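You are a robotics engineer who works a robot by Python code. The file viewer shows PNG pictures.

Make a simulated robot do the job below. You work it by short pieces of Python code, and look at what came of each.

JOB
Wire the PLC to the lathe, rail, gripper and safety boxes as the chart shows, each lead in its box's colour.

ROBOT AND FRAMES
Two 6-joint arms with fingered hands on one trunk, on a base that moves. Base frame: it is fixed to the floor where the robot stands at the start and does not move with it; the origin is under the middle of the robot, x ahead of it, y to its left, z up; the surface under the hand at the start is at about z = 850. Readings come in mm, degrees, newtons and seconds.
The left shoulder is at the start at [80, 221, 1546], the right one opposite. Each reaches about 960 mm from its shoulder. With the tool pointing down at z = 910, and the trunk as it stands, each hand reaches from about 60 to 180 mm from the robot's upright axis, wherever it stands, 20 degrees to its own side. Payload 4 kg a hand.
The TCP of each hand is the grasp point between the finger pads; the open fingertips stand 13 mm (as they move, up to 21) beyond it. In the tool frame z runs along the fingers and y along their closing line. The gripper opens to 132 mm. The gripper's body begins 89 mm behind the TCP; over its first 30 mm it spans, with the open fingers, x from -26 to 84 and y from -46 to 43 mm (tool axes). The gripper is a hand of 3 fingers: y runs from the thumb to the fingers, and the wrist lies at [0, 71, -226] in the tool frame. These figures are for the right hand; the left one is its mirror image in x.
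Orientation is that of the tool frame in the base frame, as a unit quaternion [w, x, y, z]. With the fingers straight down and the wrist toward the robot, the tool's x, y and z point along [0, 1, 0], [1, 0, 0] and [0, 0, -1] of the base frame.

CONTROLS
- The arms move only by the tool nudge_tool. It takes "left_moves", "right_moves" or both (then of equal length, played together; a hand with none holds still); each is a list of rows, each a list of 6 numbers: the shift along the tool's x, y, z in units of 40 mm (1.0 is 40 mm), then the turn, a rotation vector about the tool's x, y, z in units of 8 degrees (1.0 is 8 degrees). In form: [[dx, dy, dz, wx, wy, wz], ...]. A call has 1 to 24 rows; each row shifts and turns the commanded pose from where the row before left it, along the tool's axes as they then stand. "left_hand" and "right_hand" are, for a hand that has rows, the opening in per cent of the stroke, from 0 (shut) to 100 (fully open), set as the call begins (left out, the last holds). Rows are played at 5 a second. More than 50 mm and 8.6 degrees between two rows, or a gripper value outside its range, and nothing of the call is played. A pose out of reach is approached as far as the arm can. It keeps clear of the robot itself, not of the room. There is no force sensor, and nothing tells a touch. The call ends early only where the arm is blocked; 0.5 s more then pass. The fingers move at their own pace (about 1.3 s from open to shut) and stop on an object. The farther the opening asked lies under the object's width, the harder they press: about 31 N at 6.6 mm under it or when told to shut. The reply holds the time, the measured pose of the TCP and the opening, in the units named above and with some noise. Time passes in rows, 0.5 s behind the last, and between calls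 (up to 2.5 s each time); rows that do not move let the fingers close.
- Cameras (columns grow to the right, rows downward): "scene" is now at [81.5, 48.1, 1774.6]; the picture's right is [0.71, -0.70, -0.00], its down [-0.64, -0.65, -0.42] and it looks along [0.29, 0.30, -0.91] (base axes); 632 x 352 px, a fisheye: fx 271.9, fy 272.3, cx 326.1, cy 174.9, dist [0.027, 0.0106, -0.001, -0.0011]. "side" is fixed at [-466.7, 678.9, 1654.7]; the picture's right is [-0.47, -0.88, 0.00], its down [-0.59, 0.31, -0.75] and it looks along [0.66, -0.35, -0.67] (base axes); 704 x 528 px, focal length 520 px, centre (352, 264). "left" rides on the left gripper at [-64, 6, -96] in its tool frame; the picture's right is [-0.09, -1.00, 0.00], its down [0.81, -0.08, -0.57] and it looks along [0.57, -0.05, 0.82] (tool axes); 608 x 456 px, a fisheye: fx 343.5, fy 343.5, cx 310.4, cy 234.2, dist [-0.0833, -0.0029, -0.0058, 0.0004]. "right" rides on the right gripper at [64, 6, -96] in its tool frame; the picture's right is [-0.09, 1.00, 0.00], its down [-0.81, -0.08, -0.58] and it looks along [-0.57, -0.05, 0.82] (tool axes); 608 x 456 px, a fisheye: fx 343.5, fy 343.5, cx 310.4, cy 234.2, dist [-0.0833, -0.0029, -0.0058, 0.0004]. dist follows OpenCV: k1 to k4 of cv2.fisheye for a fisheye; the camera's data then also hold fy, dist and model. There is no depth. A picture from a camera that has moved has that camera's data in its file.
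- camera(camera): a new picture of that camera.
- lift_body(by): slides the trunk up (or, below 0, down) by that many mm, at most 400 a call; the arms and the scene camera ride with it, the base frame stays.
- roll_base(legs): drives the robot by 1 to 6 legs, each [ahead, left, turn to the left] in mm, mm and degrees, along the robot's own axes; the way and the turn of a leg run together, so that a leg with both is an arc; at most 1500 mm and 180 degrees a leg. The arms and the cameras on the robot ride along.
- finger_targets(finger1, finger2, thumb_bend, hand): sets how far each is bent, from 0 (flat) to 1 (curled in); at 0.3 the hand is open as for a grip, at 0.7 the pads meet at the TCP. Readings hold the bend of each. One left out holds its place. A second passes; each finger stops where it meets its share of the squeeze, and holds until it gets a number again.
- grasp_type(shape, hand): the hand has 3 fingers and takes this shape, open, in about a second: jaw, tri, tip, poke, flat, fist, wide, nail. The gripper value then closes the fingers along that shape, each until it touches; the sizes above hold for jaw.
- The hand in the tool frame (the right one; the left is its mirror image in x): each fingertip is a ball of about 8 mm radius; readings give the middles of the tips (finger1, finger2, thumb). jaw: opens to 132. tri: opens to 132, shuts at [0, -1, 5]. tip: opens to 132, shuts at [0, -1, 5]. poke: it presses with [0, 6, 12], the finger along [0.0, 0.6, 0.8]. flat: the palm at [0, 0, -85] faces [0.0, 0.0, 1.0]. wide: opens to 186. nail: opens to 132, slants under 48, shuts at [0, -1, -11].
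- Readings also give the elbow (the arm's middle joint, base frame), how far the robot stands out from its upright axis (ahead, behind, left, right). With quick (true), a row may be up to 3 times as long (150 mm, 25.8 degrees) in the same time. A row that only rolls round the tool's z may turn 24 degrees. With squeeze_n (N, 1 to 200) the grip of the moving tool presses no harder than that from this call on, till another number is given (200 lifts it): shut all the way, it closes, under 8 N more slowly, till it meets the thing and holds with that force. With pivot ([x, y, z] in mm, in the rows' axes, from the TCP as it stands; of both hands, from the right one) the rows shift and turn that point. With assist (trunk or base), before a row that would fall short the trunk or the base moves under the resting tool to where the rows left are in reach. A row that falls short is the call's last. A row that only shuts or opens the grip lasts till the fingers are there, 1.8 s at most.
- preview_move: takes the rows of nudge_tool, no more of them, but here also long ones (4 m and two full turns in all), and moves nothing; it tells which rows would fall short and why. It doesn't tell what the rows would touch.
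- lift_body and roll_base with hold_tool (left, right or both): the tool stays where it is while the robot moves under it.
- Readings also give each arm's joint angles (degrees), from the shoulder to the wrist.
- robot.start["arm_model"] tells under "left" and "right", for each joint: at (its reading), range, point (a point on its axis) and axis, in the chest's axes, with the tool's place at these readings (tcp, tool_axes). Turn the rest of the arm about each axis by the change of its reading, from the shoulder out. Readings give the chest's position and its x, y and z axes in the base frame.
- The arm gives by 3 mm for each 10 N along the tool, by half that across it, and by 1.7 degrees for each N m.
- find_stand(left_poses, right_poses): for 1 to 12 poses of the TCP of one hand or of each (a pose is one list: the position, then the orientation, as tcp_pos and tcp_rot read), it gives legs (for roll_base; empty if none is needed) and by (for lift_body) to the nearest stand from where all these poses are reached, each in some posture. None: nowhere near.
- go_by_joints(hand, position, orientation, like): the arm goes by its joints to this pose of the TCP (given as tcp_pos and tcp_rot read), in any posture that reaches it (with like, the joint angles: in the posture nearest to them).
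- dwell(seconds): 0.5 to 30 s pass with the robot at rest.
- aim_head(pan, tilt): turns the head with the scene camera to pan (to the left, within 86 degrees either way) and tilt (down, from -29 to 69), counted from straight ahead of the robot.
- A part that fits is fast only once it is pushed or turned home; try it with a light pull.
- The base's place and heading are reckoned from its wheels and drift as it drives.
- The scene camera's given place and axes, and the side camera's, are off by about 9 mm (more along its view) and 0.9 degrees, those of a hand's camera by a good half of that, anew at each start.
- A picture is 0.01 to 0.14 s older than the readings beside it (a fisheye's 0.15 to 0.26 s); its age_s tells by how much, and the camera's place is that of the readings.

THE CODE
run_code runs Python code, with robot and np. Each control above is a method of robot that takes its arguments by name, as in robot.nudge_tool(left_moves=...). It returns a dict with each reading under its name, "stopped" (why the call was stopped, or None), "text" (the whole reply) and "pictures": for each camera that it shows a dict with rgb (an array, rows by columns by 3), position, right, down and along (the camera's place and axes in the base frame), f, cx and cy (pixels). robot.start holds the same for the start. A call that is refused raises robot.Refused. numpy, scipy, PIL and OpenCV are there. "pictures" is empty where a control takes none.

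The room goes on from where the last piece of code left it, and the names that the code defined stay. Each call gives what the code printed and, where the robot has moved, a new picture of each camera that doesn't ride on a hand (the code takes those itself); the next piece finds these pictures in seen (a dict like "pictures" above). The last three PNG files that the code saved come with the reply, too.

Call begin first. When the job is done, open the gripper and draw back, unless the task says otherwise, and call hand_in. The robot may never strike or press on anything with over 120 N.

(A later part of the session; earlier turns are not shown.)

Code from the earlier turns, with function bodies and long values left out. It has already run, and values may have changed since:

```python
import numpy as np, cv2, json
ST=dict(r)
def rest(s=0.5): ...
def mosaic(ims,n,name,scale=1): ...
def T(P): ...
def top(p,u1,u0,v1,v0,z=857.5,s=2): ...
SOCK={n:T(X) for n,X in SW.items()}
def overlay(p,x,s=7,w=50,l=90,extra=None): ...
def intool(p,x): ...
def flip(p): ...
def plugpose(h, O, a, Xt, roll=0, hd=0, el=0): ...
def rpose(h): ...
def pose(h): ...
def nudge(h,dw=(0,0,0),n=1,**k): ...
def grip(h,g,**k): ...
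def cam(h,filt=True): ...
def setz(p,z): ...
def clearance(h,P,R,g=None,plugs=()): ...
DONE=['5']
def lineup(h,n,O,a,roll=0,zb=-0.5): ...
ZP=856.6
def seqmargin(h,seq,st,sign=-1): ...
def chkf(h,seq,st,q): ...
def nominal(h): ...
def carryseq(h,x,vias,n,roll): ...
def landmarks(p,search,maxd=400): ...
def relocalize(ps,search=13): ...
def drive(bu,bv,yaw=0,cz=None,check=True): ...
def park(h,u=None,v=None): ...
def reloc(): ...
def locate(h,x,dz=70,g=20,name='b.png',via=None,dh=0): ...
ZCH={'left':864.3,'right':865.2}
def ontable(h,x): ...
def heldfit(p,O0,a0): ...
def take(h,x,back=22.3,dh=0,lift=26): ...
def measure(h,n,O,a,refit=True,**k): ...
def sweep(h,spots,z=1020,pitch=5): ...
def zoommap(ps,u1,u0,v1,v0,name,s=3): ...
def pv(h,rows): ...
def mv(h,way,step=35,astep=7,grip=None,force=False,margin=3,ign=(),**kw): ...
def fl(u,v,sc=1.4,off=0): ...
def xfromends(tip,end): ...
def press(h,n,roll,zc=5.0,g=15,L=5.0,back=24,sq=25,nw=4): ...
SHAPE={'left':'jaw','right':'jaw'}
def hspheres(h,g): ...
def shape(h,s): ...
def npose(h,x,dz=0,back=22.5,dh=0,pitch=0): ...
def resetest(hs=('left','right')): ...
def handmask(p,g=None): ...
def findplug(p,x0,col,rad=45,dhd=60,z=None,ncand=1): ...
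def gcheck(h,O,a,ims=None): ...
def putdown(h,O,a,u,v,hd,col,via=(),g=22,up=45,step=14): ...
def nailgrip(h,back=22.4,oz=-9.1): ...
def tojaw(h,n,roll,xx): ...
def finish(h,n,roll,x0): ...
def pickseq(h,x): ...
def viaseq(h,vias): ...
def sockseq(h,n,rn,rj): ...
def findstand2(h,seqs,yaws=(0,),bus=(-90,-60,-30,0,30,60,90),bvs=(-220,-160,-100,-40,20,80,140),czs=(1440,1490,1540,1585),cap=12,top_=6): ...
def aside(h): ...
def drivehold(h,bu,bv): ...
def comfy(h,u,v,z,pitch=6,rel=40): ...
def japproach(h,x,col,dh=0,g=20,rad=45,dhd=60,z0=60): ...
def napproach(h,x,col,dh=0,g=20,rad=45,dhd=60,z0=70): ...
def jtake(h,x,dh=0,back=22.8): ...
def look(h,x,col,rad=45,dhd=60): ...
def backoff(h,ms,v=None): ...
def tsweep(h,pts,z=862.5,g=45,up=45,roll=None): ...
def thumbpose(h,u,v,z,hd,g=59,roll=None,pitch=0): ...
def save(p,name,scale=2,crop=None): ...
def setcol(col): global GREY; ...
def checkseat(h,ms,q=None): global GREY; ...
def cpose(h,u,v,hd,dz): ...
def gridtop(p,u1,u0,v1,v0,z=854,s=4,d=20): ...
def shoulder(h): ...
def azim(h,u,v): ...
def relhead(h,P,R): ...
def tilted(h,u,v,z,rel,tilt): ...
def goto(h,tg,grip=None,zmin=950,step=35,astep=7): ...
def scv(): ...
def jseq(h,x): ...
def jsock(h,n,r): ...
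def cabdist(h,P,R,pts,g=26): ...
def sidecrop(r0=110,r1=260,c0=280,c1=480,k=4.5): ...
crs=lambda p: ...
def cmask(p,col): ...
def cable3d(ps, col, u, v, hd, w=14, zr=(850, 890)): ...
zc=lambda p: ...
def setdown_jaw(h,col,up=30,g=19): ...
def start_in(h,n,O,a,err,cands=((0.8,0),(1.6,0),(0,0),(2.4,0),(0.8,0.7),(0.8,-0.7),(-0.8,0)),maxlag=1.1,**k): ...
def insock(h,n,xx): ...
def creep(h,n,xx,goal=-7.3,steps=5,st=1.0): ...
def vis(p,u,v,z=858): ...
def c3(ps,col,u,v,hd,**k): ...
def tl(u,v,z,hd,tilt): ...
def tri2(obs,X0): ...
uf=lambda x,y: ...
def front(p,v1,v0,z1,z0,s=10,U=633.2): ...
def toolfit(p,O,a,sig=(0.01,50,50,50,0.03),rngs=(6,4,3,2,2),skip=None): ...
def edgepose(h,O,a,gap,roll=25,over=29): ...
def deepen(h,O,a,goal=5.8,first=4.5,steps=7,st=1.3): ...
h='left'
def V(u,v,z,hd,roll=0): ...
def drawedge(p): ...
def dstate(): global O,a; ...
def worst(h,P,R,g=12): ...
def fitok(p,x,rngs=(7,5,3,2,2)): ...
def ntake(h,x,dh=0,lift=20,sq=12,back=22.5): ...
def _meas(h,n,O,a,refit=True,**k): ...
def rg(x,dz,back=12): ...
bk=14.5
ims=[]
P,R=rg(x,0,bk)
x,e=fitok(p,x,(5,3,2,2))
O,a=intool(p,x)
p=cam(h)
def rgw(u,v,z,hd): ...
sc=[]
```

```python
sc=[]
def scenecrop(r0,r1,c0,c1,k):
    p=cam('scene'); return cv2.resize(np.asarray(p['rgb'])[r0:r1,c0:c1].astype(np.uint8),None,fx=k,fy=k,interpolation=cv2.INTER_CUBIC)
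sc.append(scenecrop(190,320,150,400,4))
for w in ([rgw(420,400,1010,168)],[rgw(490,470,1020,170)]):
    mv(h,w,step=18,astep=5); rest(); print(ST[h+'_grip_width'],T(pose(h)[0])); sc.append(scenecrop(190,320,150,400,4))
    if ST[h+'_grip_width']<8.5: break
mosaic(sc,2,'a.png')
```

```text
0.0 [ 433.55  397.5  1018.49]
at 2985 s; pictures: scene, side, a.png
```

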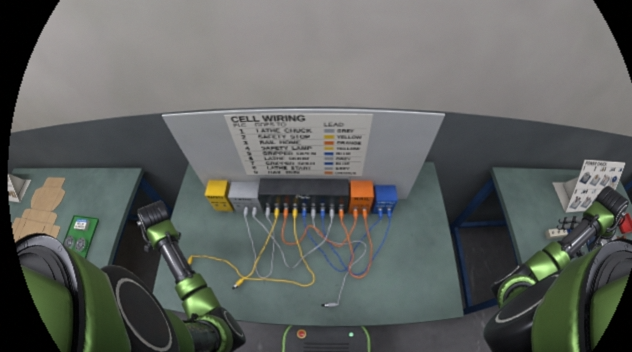

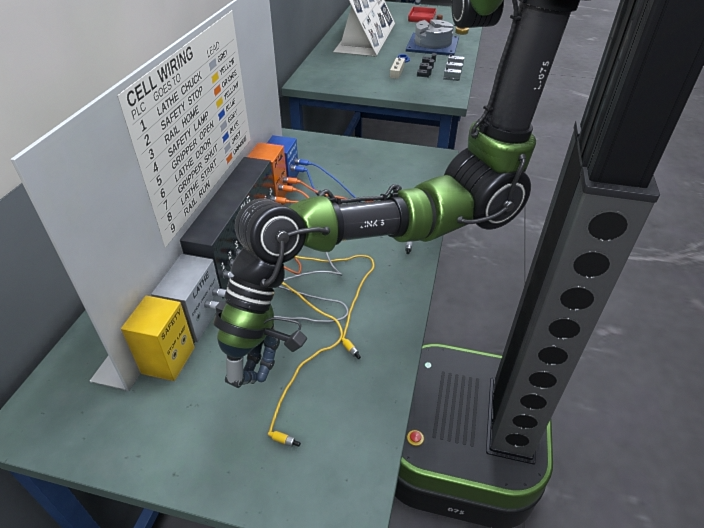

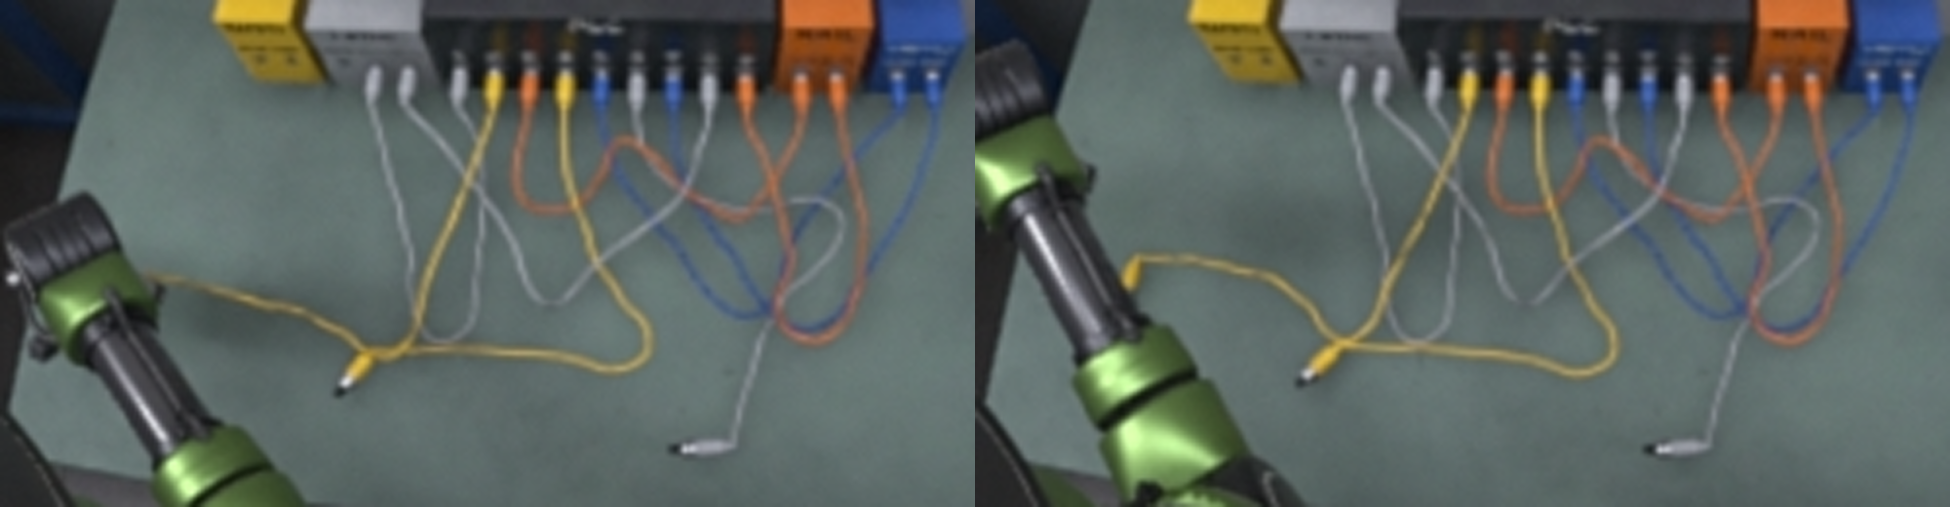

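```python
ps=sweep(h,[(420,400),(410,290),(380,200),(390,120),(380,0),(360,-120)],z=1000)
zoommap(ps,640,205,470,-280,'a.png',s=2.3)
mosaic([top(p,420,290,250,70,z=856,s=4.5) for p in ps[1:4]],2,'b.png')
```

```text
at 2995 s; pictures: scene, side, a.png, b.png
```

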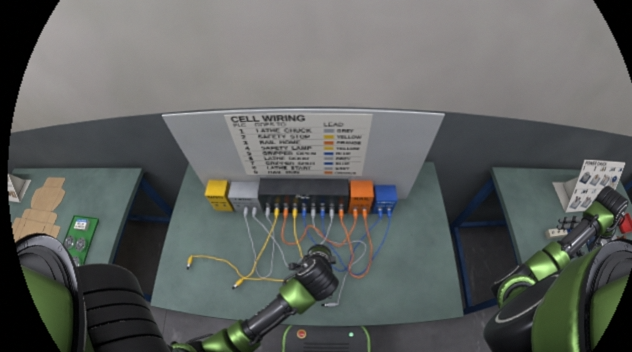

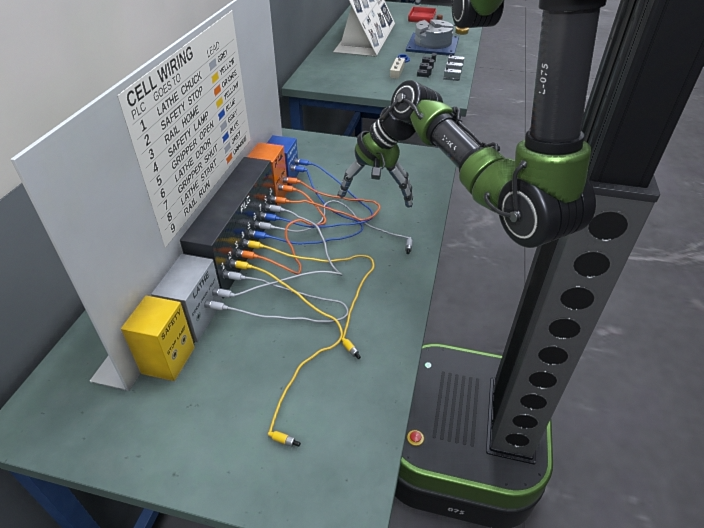

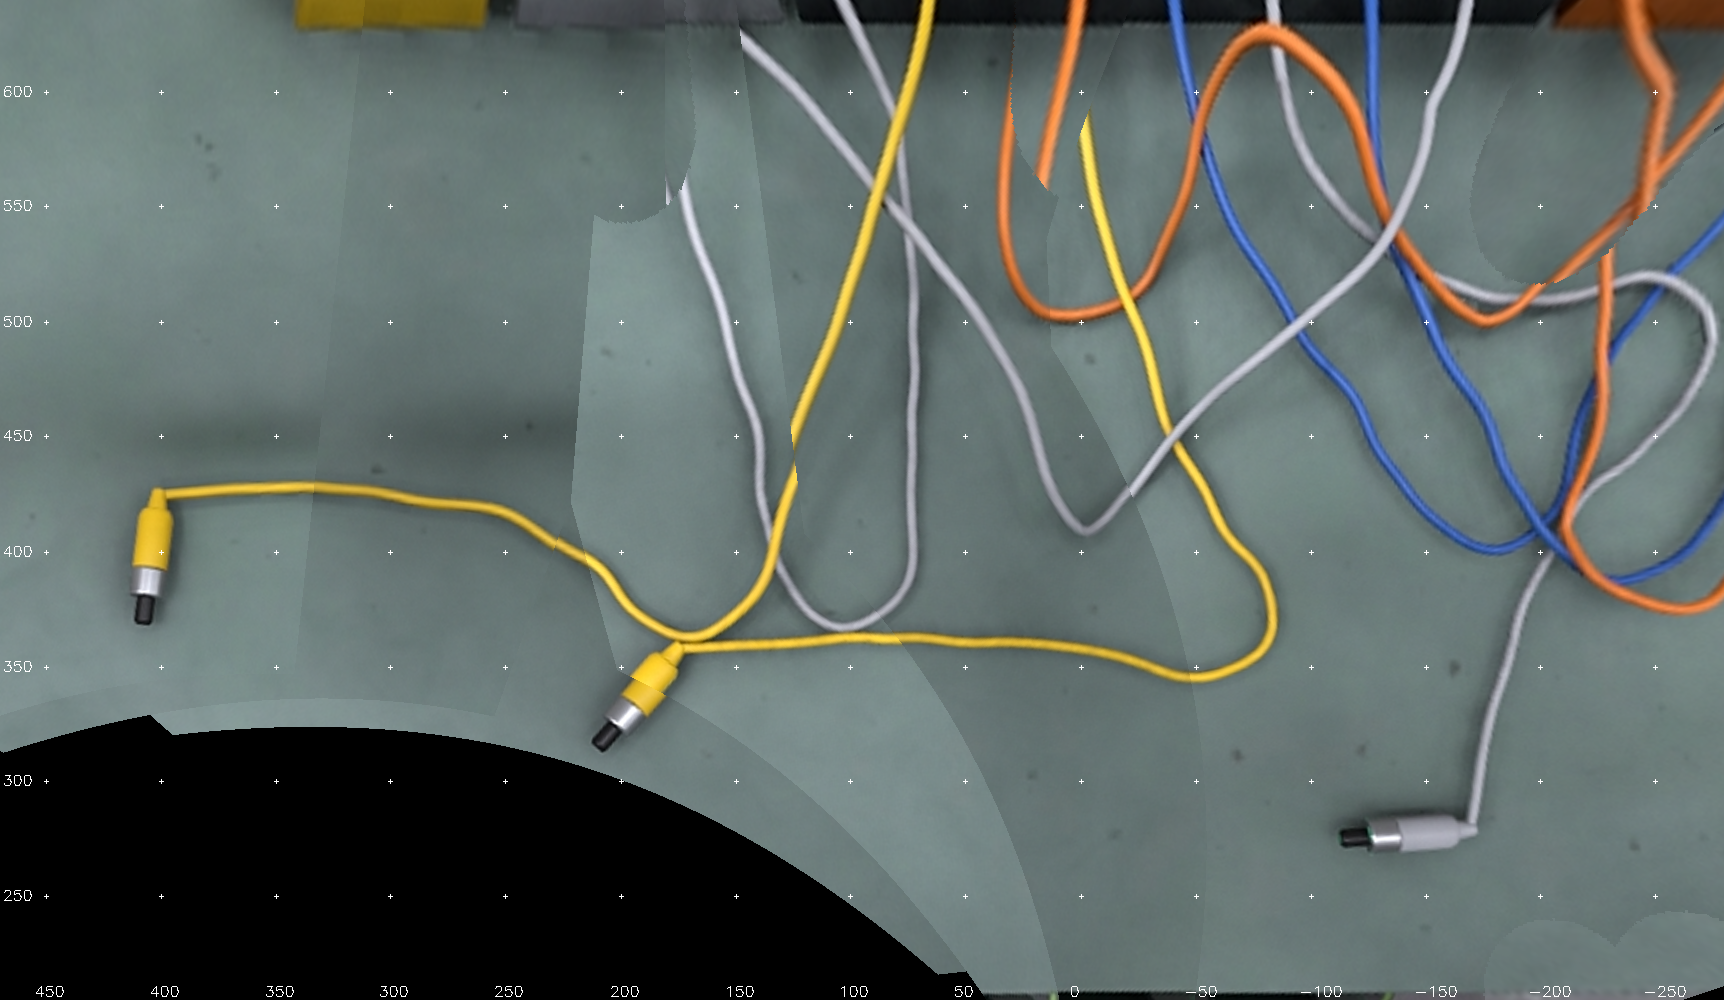

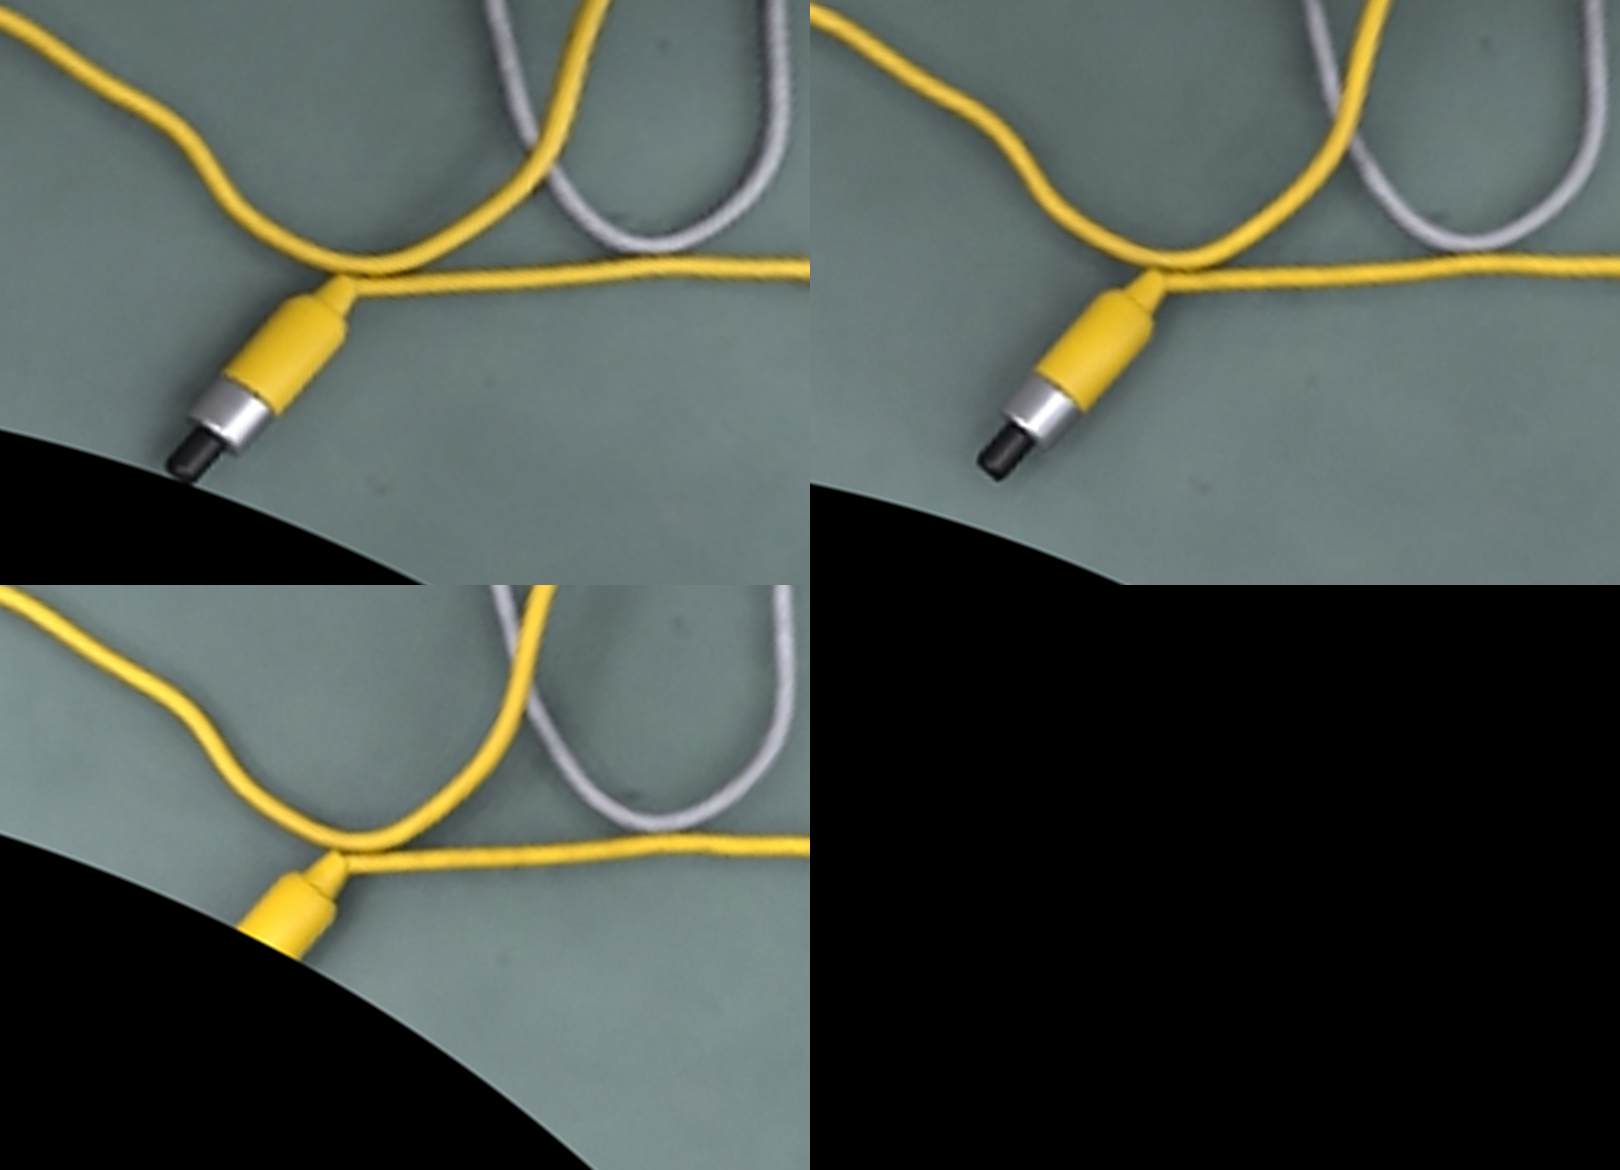

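```python
n='DOOR'; setcol('g'); x=np.array([277,-126,ZP,92,0.]); SHAPE[h]='nail'
vi=[tl(285,-90,900,92,5),tl(310,0,950,92,28),tl(360,110,970,88,40),tl(410,220,965,75,25),tl(430,300,950,65,10),tl(510,260,940,25,5)]
out=findstand2(h,[(h,pickseq(h,x)+vi+sockseq(h,n,-27,-20))],bus=(-30,0,35,70),bvs=(-175,-133,-80,-30),czs=(1540,1585),top_=6)
print([{k:round(float(v),1) for k,v in clearance(h,*plugpose(h,*nailgrip(h),SOCK[n]+[-6,0,0],r),12,DONE).items()} for r in (-22,-25,-28)])
SHAPE[h]='jaw'
x,p=napproach(h,x,'g',rad=30,dhd=30)
```

```text
([6.5], (70, -133, 0, 1585))
([4.1], (35, -133, 0, 1585))
([4.7], (70, -80, 0, 1585))
([4.1], (70, -175, 0, 1585))
([3.9], (35, -80, 0, 1585))
([3.7], (0, -80, 0, 1585))
[{'box': 2.5, 'board': 28.2, 'table': 38.2, 'plug': 1.9}, {'box': 0.1, 'board': 28.2, 'table': 37.5, 'plug': 3.5}, {'box': -2.6, 'board': 28.2, 'table': 35.9, 'plug': 5.2}]
look [ 275.1  -125.17  856.6    94.39    0.  ] score 1.36 e 0.24
at 3005 s; pictures: scene, side, b.png
```

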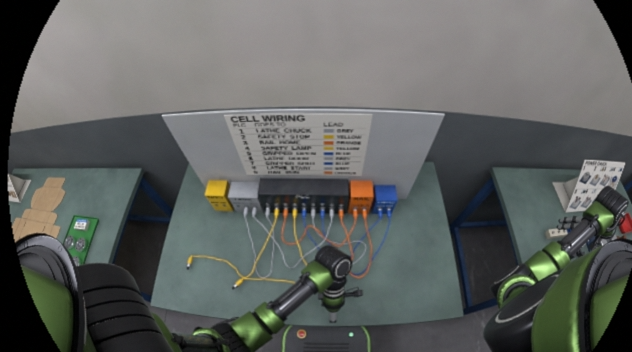

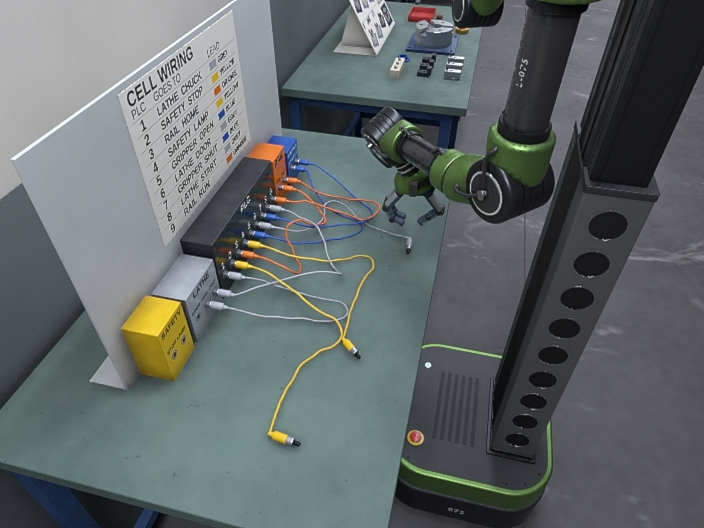

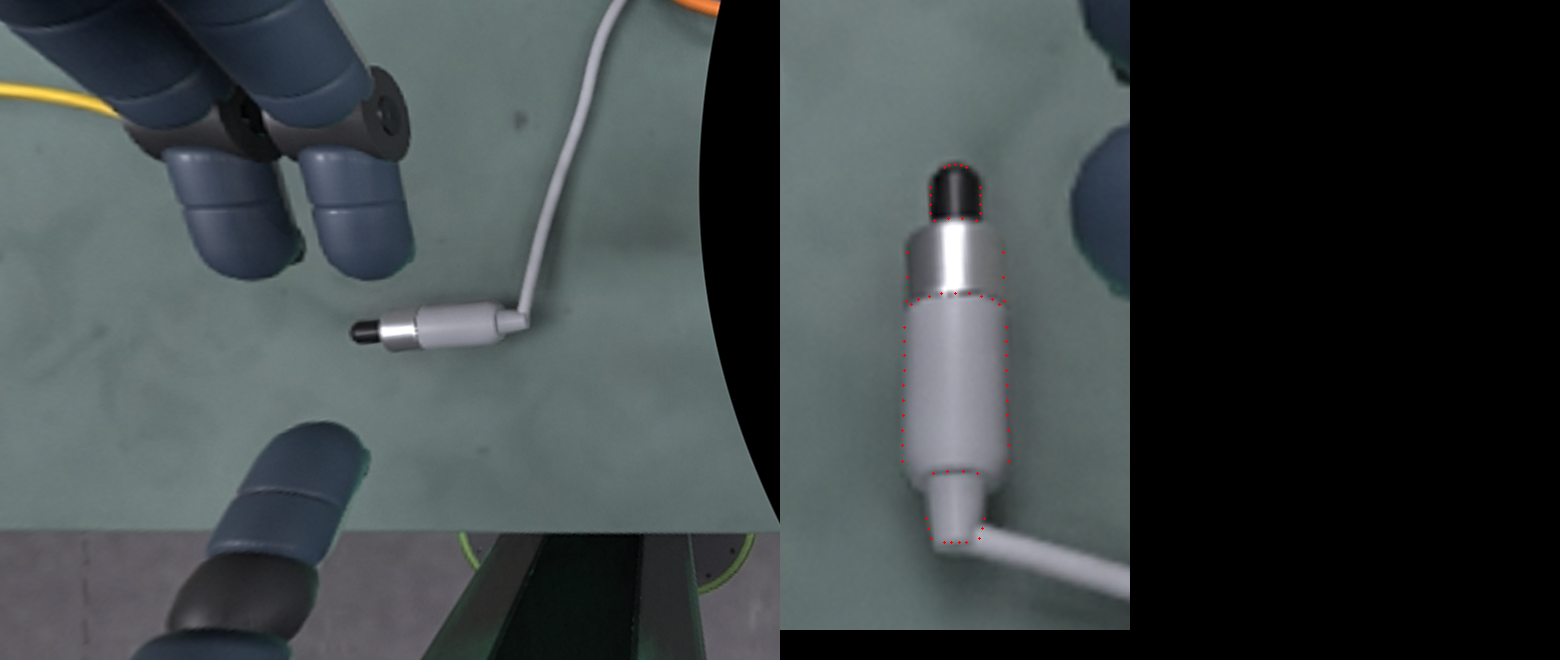

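```python
O,a,ims=ntake(h,x,back=21.5); mosaic(ims,4,'a.png')
```

```text
O [20.81 -0.26 -9.02] a [1.   0.01 0.  ] e 0.24 z 848.4
held [21.6  -1.67 -9.02] [1.   0.01 0.  ] 0.23 12.2
lifted [22.31 -1.38 -9.02] [1.   0.01 0.  ] 0.38 11.7
at 3014 s; pictures: scene, side, a.png
```

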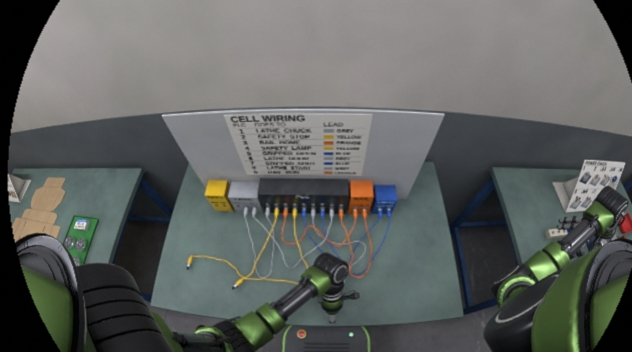

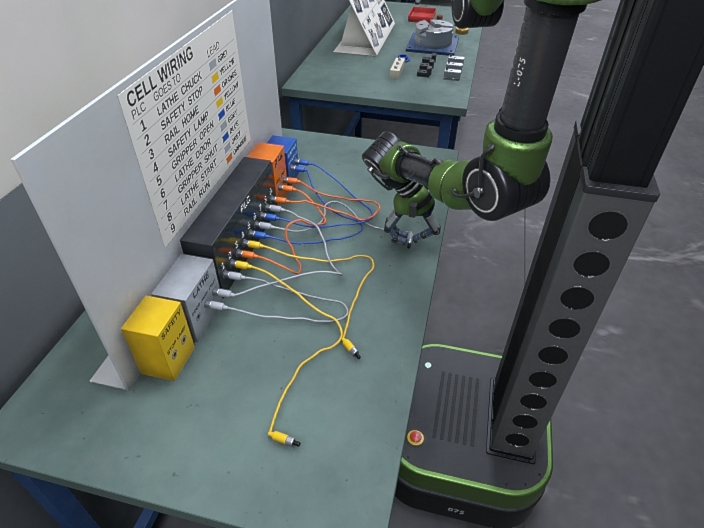

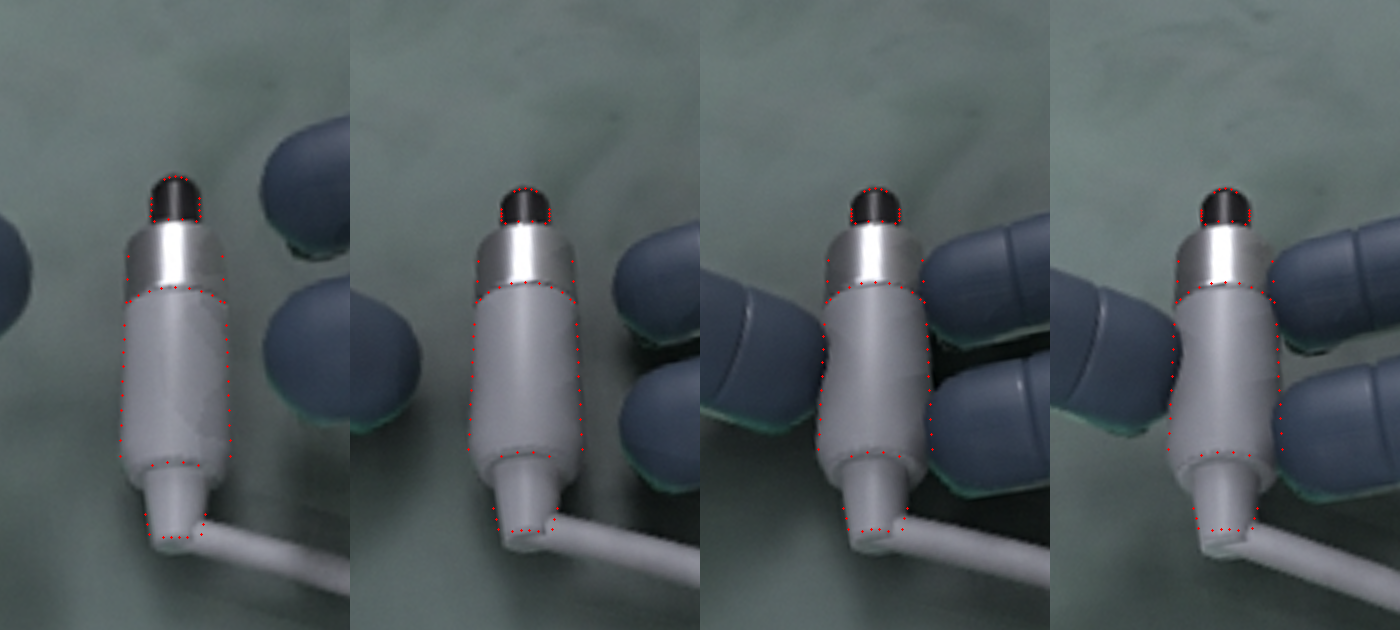

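```python
sc=[]; ims=[]
for w in ([tl(272,-80,890,100,8)],[tl(285,0,915,100,28)]):
    mv(h,w,step=12,astep=4); O,a,ok=gcheck(h,O,a,ims); sc.append(sidecrop(160,320,230,430,4)); sc.append(scenecrop(190,350,220,420,4))
    if ST[h+'_grip_width']<9.5: break
mosaic(sc,2,'a.png')
```

```text
grip [22.31 -1.43 -9.02] [1.   0.02 0.  ] e 0.38 w 11.7 at [265.24 -57.7  897.    98.72  -6.27]
  grip [21.63 -1.4  -8.79] [ 1.    0.01 -0.  ] e 0.31 w 10.4 at [277.72  22.53 916.36  95.88 -15.9 ]
at 3019 s; pictures: scene, side, a.png
```

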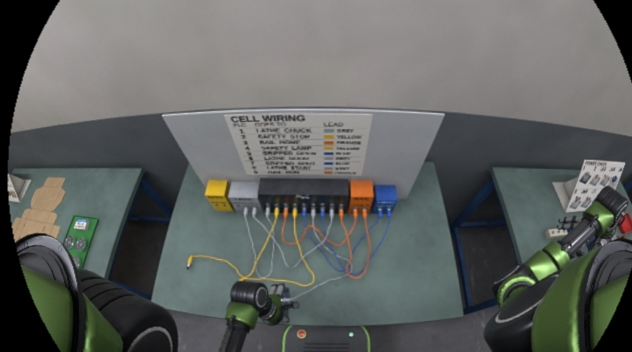

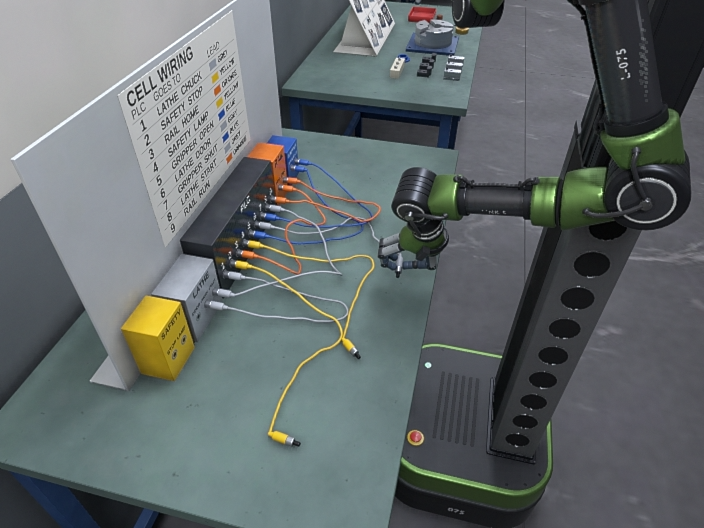

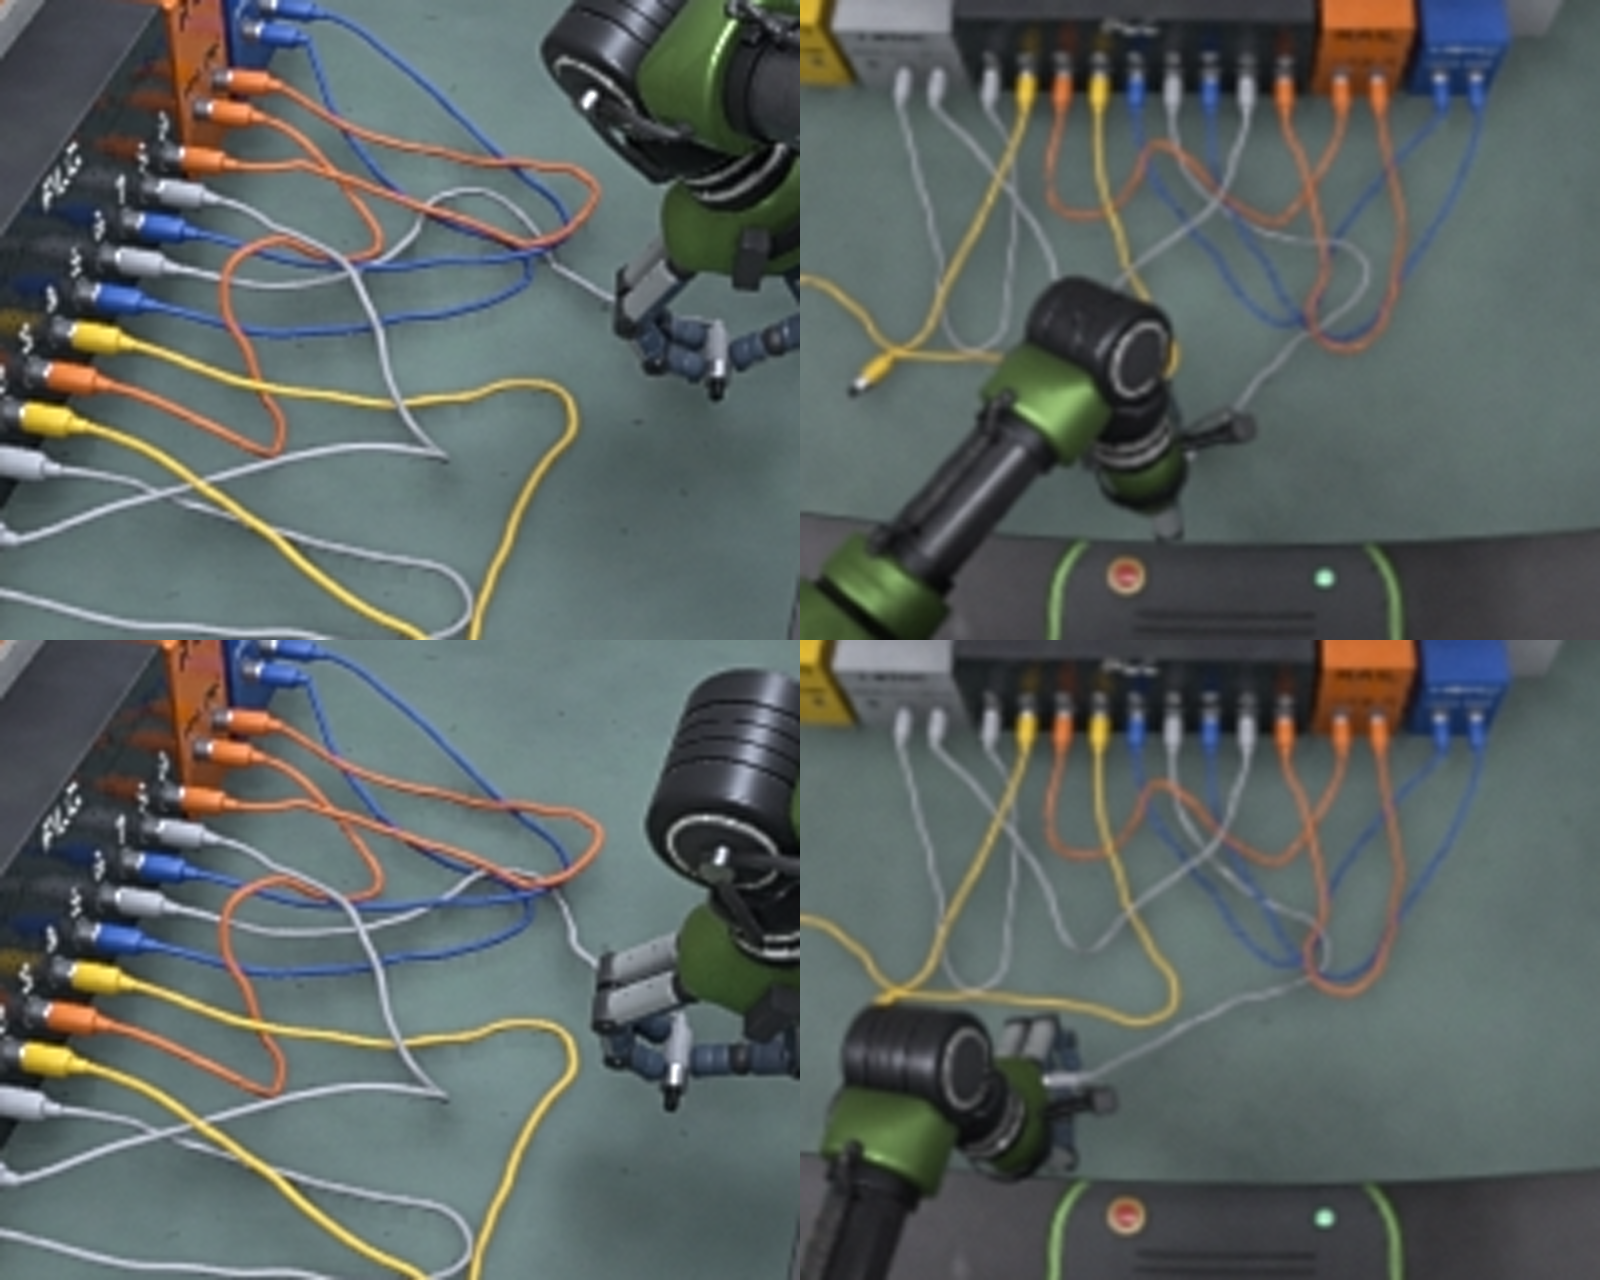

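```python
sc=[]
for w in ([tl(315,60,955,97,38)],[tl(350,120,970,90,40)]):
    mv(h,w,step=10,astep=4); O,a,ok=gcheck(h,O,a,ims); sc.append(sidecrop(160,320,230,430,4)); sc.append(scenecrop(190,350,220,420,4))
    if ST[h+'_grip_width']<9.5: break
mosaic(sc,2,'a.png')
```

```text
grip [21.64 -1.3  -8.72] [1.   0.02 0.  ] e 0.35 w 10.4 at [307.56  82.03 958.09  92.92  -8.56]
  grip [21.83 -1.16 -8.58] [1.   0.03 0.01] e 0.37 w 11.3 at [342.93 141.84 977.84  90.2    5.46]
at 3024 s; pictures: scene, side, a.png
```

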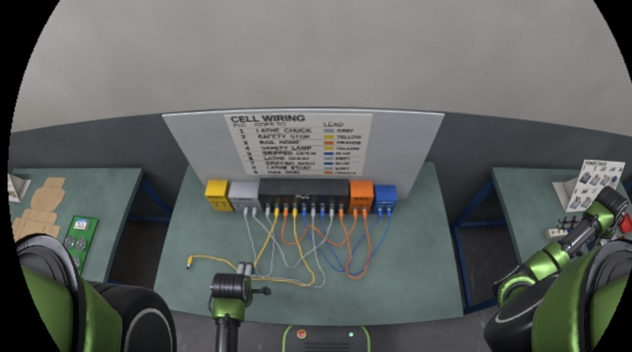

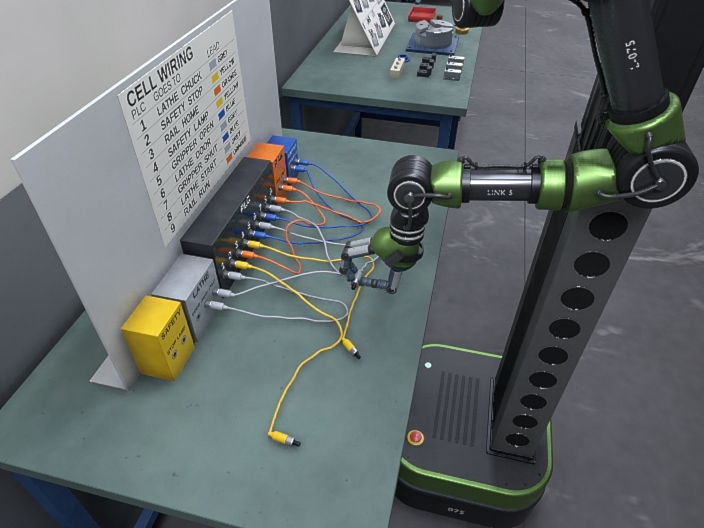

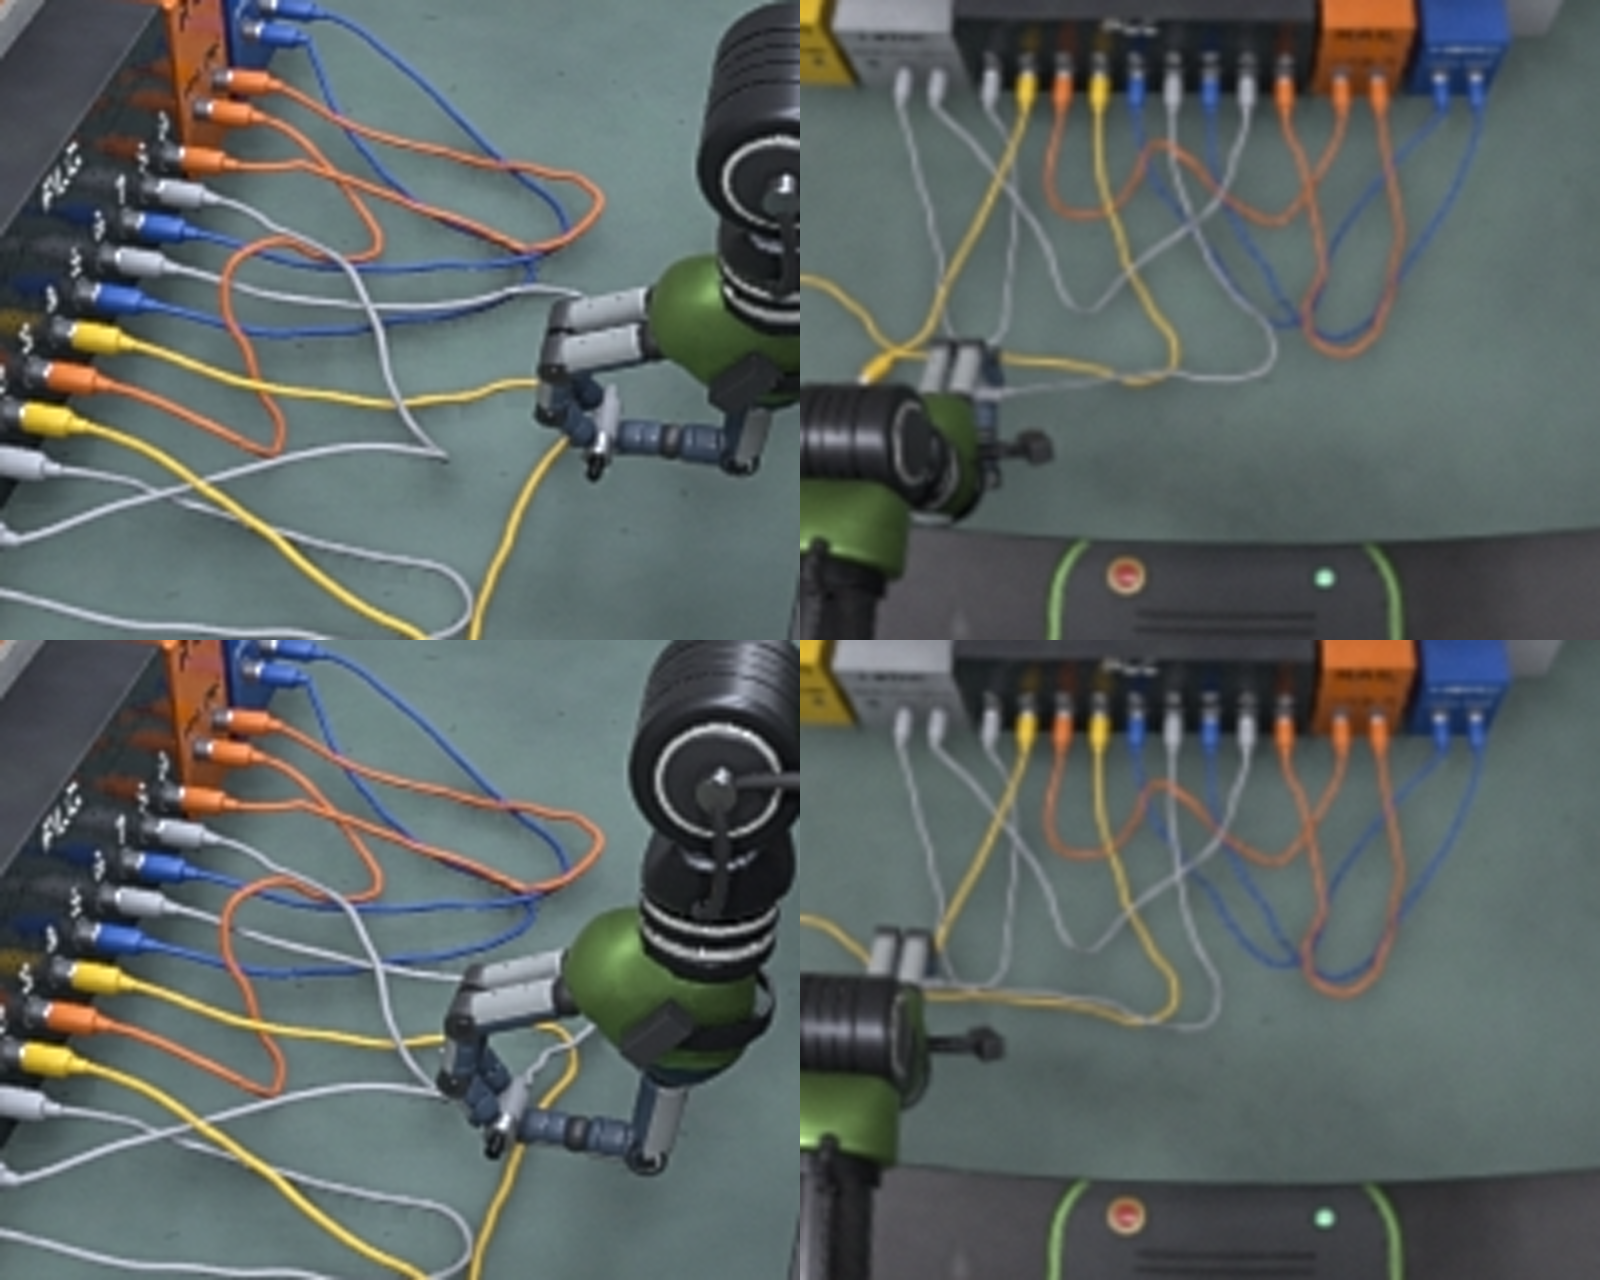

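```python
sc=[]
for w in ([tl(410,200,1010,78,28)],[tl(470,265,1000,58,15)],[V(545,250,950,20,-15)]):
    mv(h,w,step=12,astep=4); O,a,ok=gcheck(h,O,a,ims); sc.append(scenecrop(190,320,170,390,3.6))
    if ST[h+'_grip_width']<9.5: break
sc.append(sidecrop(200,380,200,420,3.0))
mosaic(sc,2,'a.png')
```

```text
grip [21.36 -1.15 -8.71] [1.   0.03 0.01] e 0.33 w 11.2 at [ 408.69  219.83 1022.29   79.28   14.54]
  grip [20.08 -1.62 -9.07] [1.   0.03 0.01] e 0.22 w 10.9 at [ 477.39  282.32 1012.34   57.19   12.46]
  grip [20.15 -1.33 -9.  ] [1.   0.02 0.01] e 0.17 w 11.0 at [542.85 248.95 950.68  20.36  -0.04]
at 3033 s; pictures: scene, side, a.png
```

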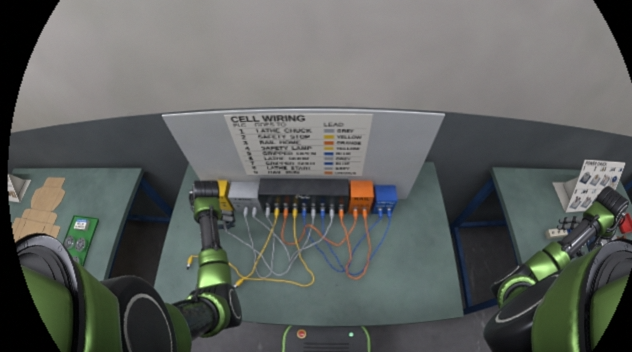

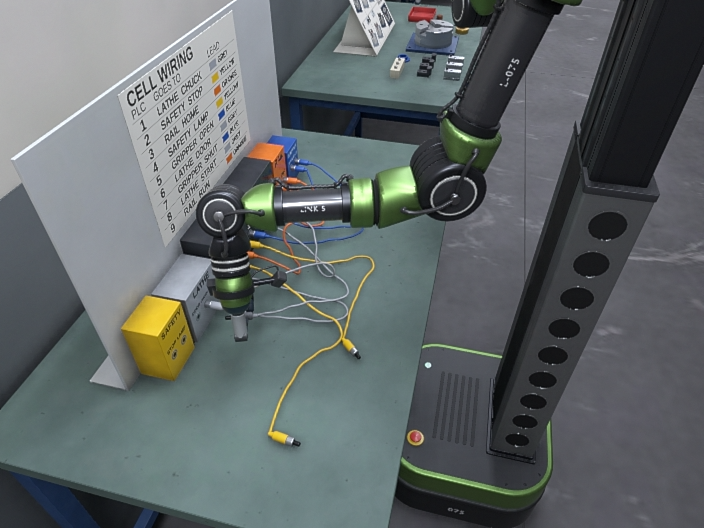

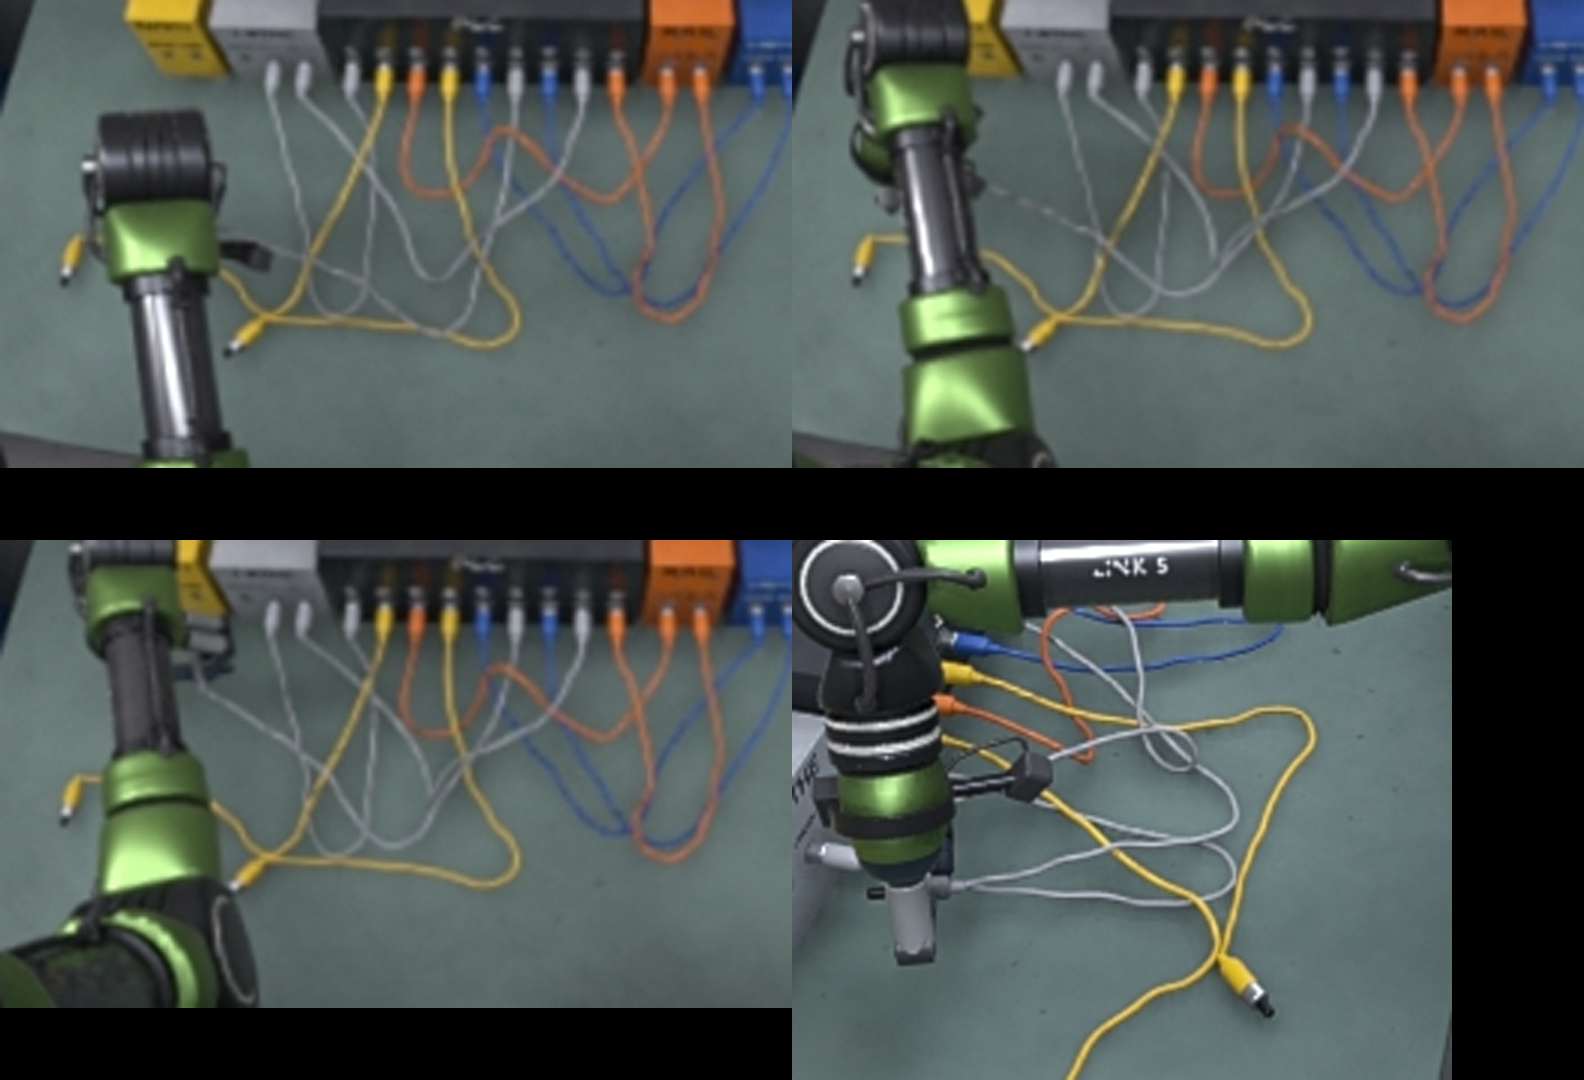

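```python
rn=-23.5
print([{k:round(float(v),1) for k,v in clearance(h,*plugpose(h,O,a,SOCK[n]+[du,0,0],rn),12,DONE).items()} for du in (-12,-7)])
mv(h,[plugpose(h,O,a,SOCK[n]+[-60,6,14],rn)],step=18,astep=5)
q,x,err,O,a,ims2=lineup(h,n,O,a,rn,zb=0.4)
q,x,err,O,a,im2,free=start_in(h,n,O,a,err,cands=((0.6,0),(1.4,0),(-0.2,0),(2.2,0),(-1.0,0),(0.6,0.7),(0.6,-0.7)),maxlag=1.6)
print(err); mosaic(ims2+im2[-4:],4,'a.png')
```

```text
[{'box': 1.7, 'board': 32.0, 'table': 38.2, 'plug': 2.7}, {'box': 1.7, 'board': 27.0, 'table': 38.2, 'plug': 2.7}]
DOOR err [-40.96  -1.03  -0.49   0.75   0.18] O [20.58 -1.36 -9.01] a [0.01 0.  ] e 0.28 8 (array([-0.26, -0.76, -0.21]), 0.09, array([0.12, 0.15, 0.21])) w 11.0
DOOR err [-26.19   0.46   0.25  -0.24  -0.01] O [20.58 -1.38 -9.02] a [0.01 0.  ] e 0.28 7 (array([ 0.14, -0.2 ,  0.06]), 0.1, array([0.12, 0.16, 0.19])) w 11.0
DOOR err [-17.49  -0.37   0.25  -0.17   0.02] O [20.54 -1.39 -9.02] a [0.01 0.  ] e 0.28 5 (array([-0.13, -0.56, -0.12]), 0.05, array([0.39, 0.29, 0.33])) w 11.0
  try 0.6 0
DOOR err [-16.34   1.06   0.88   0.03   0.01] O [20.54 -1.38 -9.01] a [0.01 0.  ] e 0.32 6 (array([-0.14,  0.27, -0.25]), 0.08, array([0.11, 0.18, 0.19])) w 11.0
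DOOR err [-16.04  -0.02   0.06  -0.07   0.03] O [20.53 -1.39 -9.02] a [0.01 0.  ] e 0.30 5 (array([-0.21, -0.33, -0.44]), 0.04, array([0.39, 0.28, 0.33])) w 11.0
DOOR err [-16.11   0.4    1.16   0.04  -0.01] O [20.53 -1.4  -9.02] a [0.01 0.  ] e 0.31 6 (array([ 0.04,  0.28, -0.15]), 0.08, array([0.11, 0.17, 0.18])) w 11.0
DOOR err [-13.92   0.74   1.12   0.02  -0.  ] O [20.5  -1.37 -9.01] a [0.01 0.  ] e 0.30 7 (array([ 0.02, -0.22, -0.28]), 0.09, array([0.11, 0.16, 0.18])) w 11.0
    lag [ 0.51  0.36 -0.04 -0.01  0.01]
DOOR err [-12.49  -0.32   1.35  -0.12  -0.01] O [20.57 -1.34 -9.  ] a [0.01 0.  ] e 0.43 6 (array([ 0.68, -0.29, -0.12]), 0.04, array([0.33, 0.22, 0.29])) w 11.0
    lag [ 0.67 -0.66  0.19 -0.09  0.  ]
DOOR err [-11.52  -0.     1.22  -0.    -0.01] O [20.42 -1.34 -9.  ] a [0.01 0.  ] e 0.44 5 (array([ 0.1 , -0.38,  0.2 ]), 0.04, array([0.34, 0.23, 0.29])) w 11.0
    lag [ 0.59 -0.34  0.06 -0.1  -0.  ]
DOOR err [-10.98   0.3    1.17   0.42   0.02] O [20.02 -1.52 -9.08] a [ 0. -0.] e 0.40 5 (array([ 0.21, -0.27, -0.2 ]), 0.05, array([0.35, 0.23, 0.3 ])) w 10.9
    lag [ 0.33 -0.23  0.01 -0.09  0.02]
[-10.98   0.3    1.17   0.42   0.02]
at 3047 s; pictures: scene, side, a.png
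```

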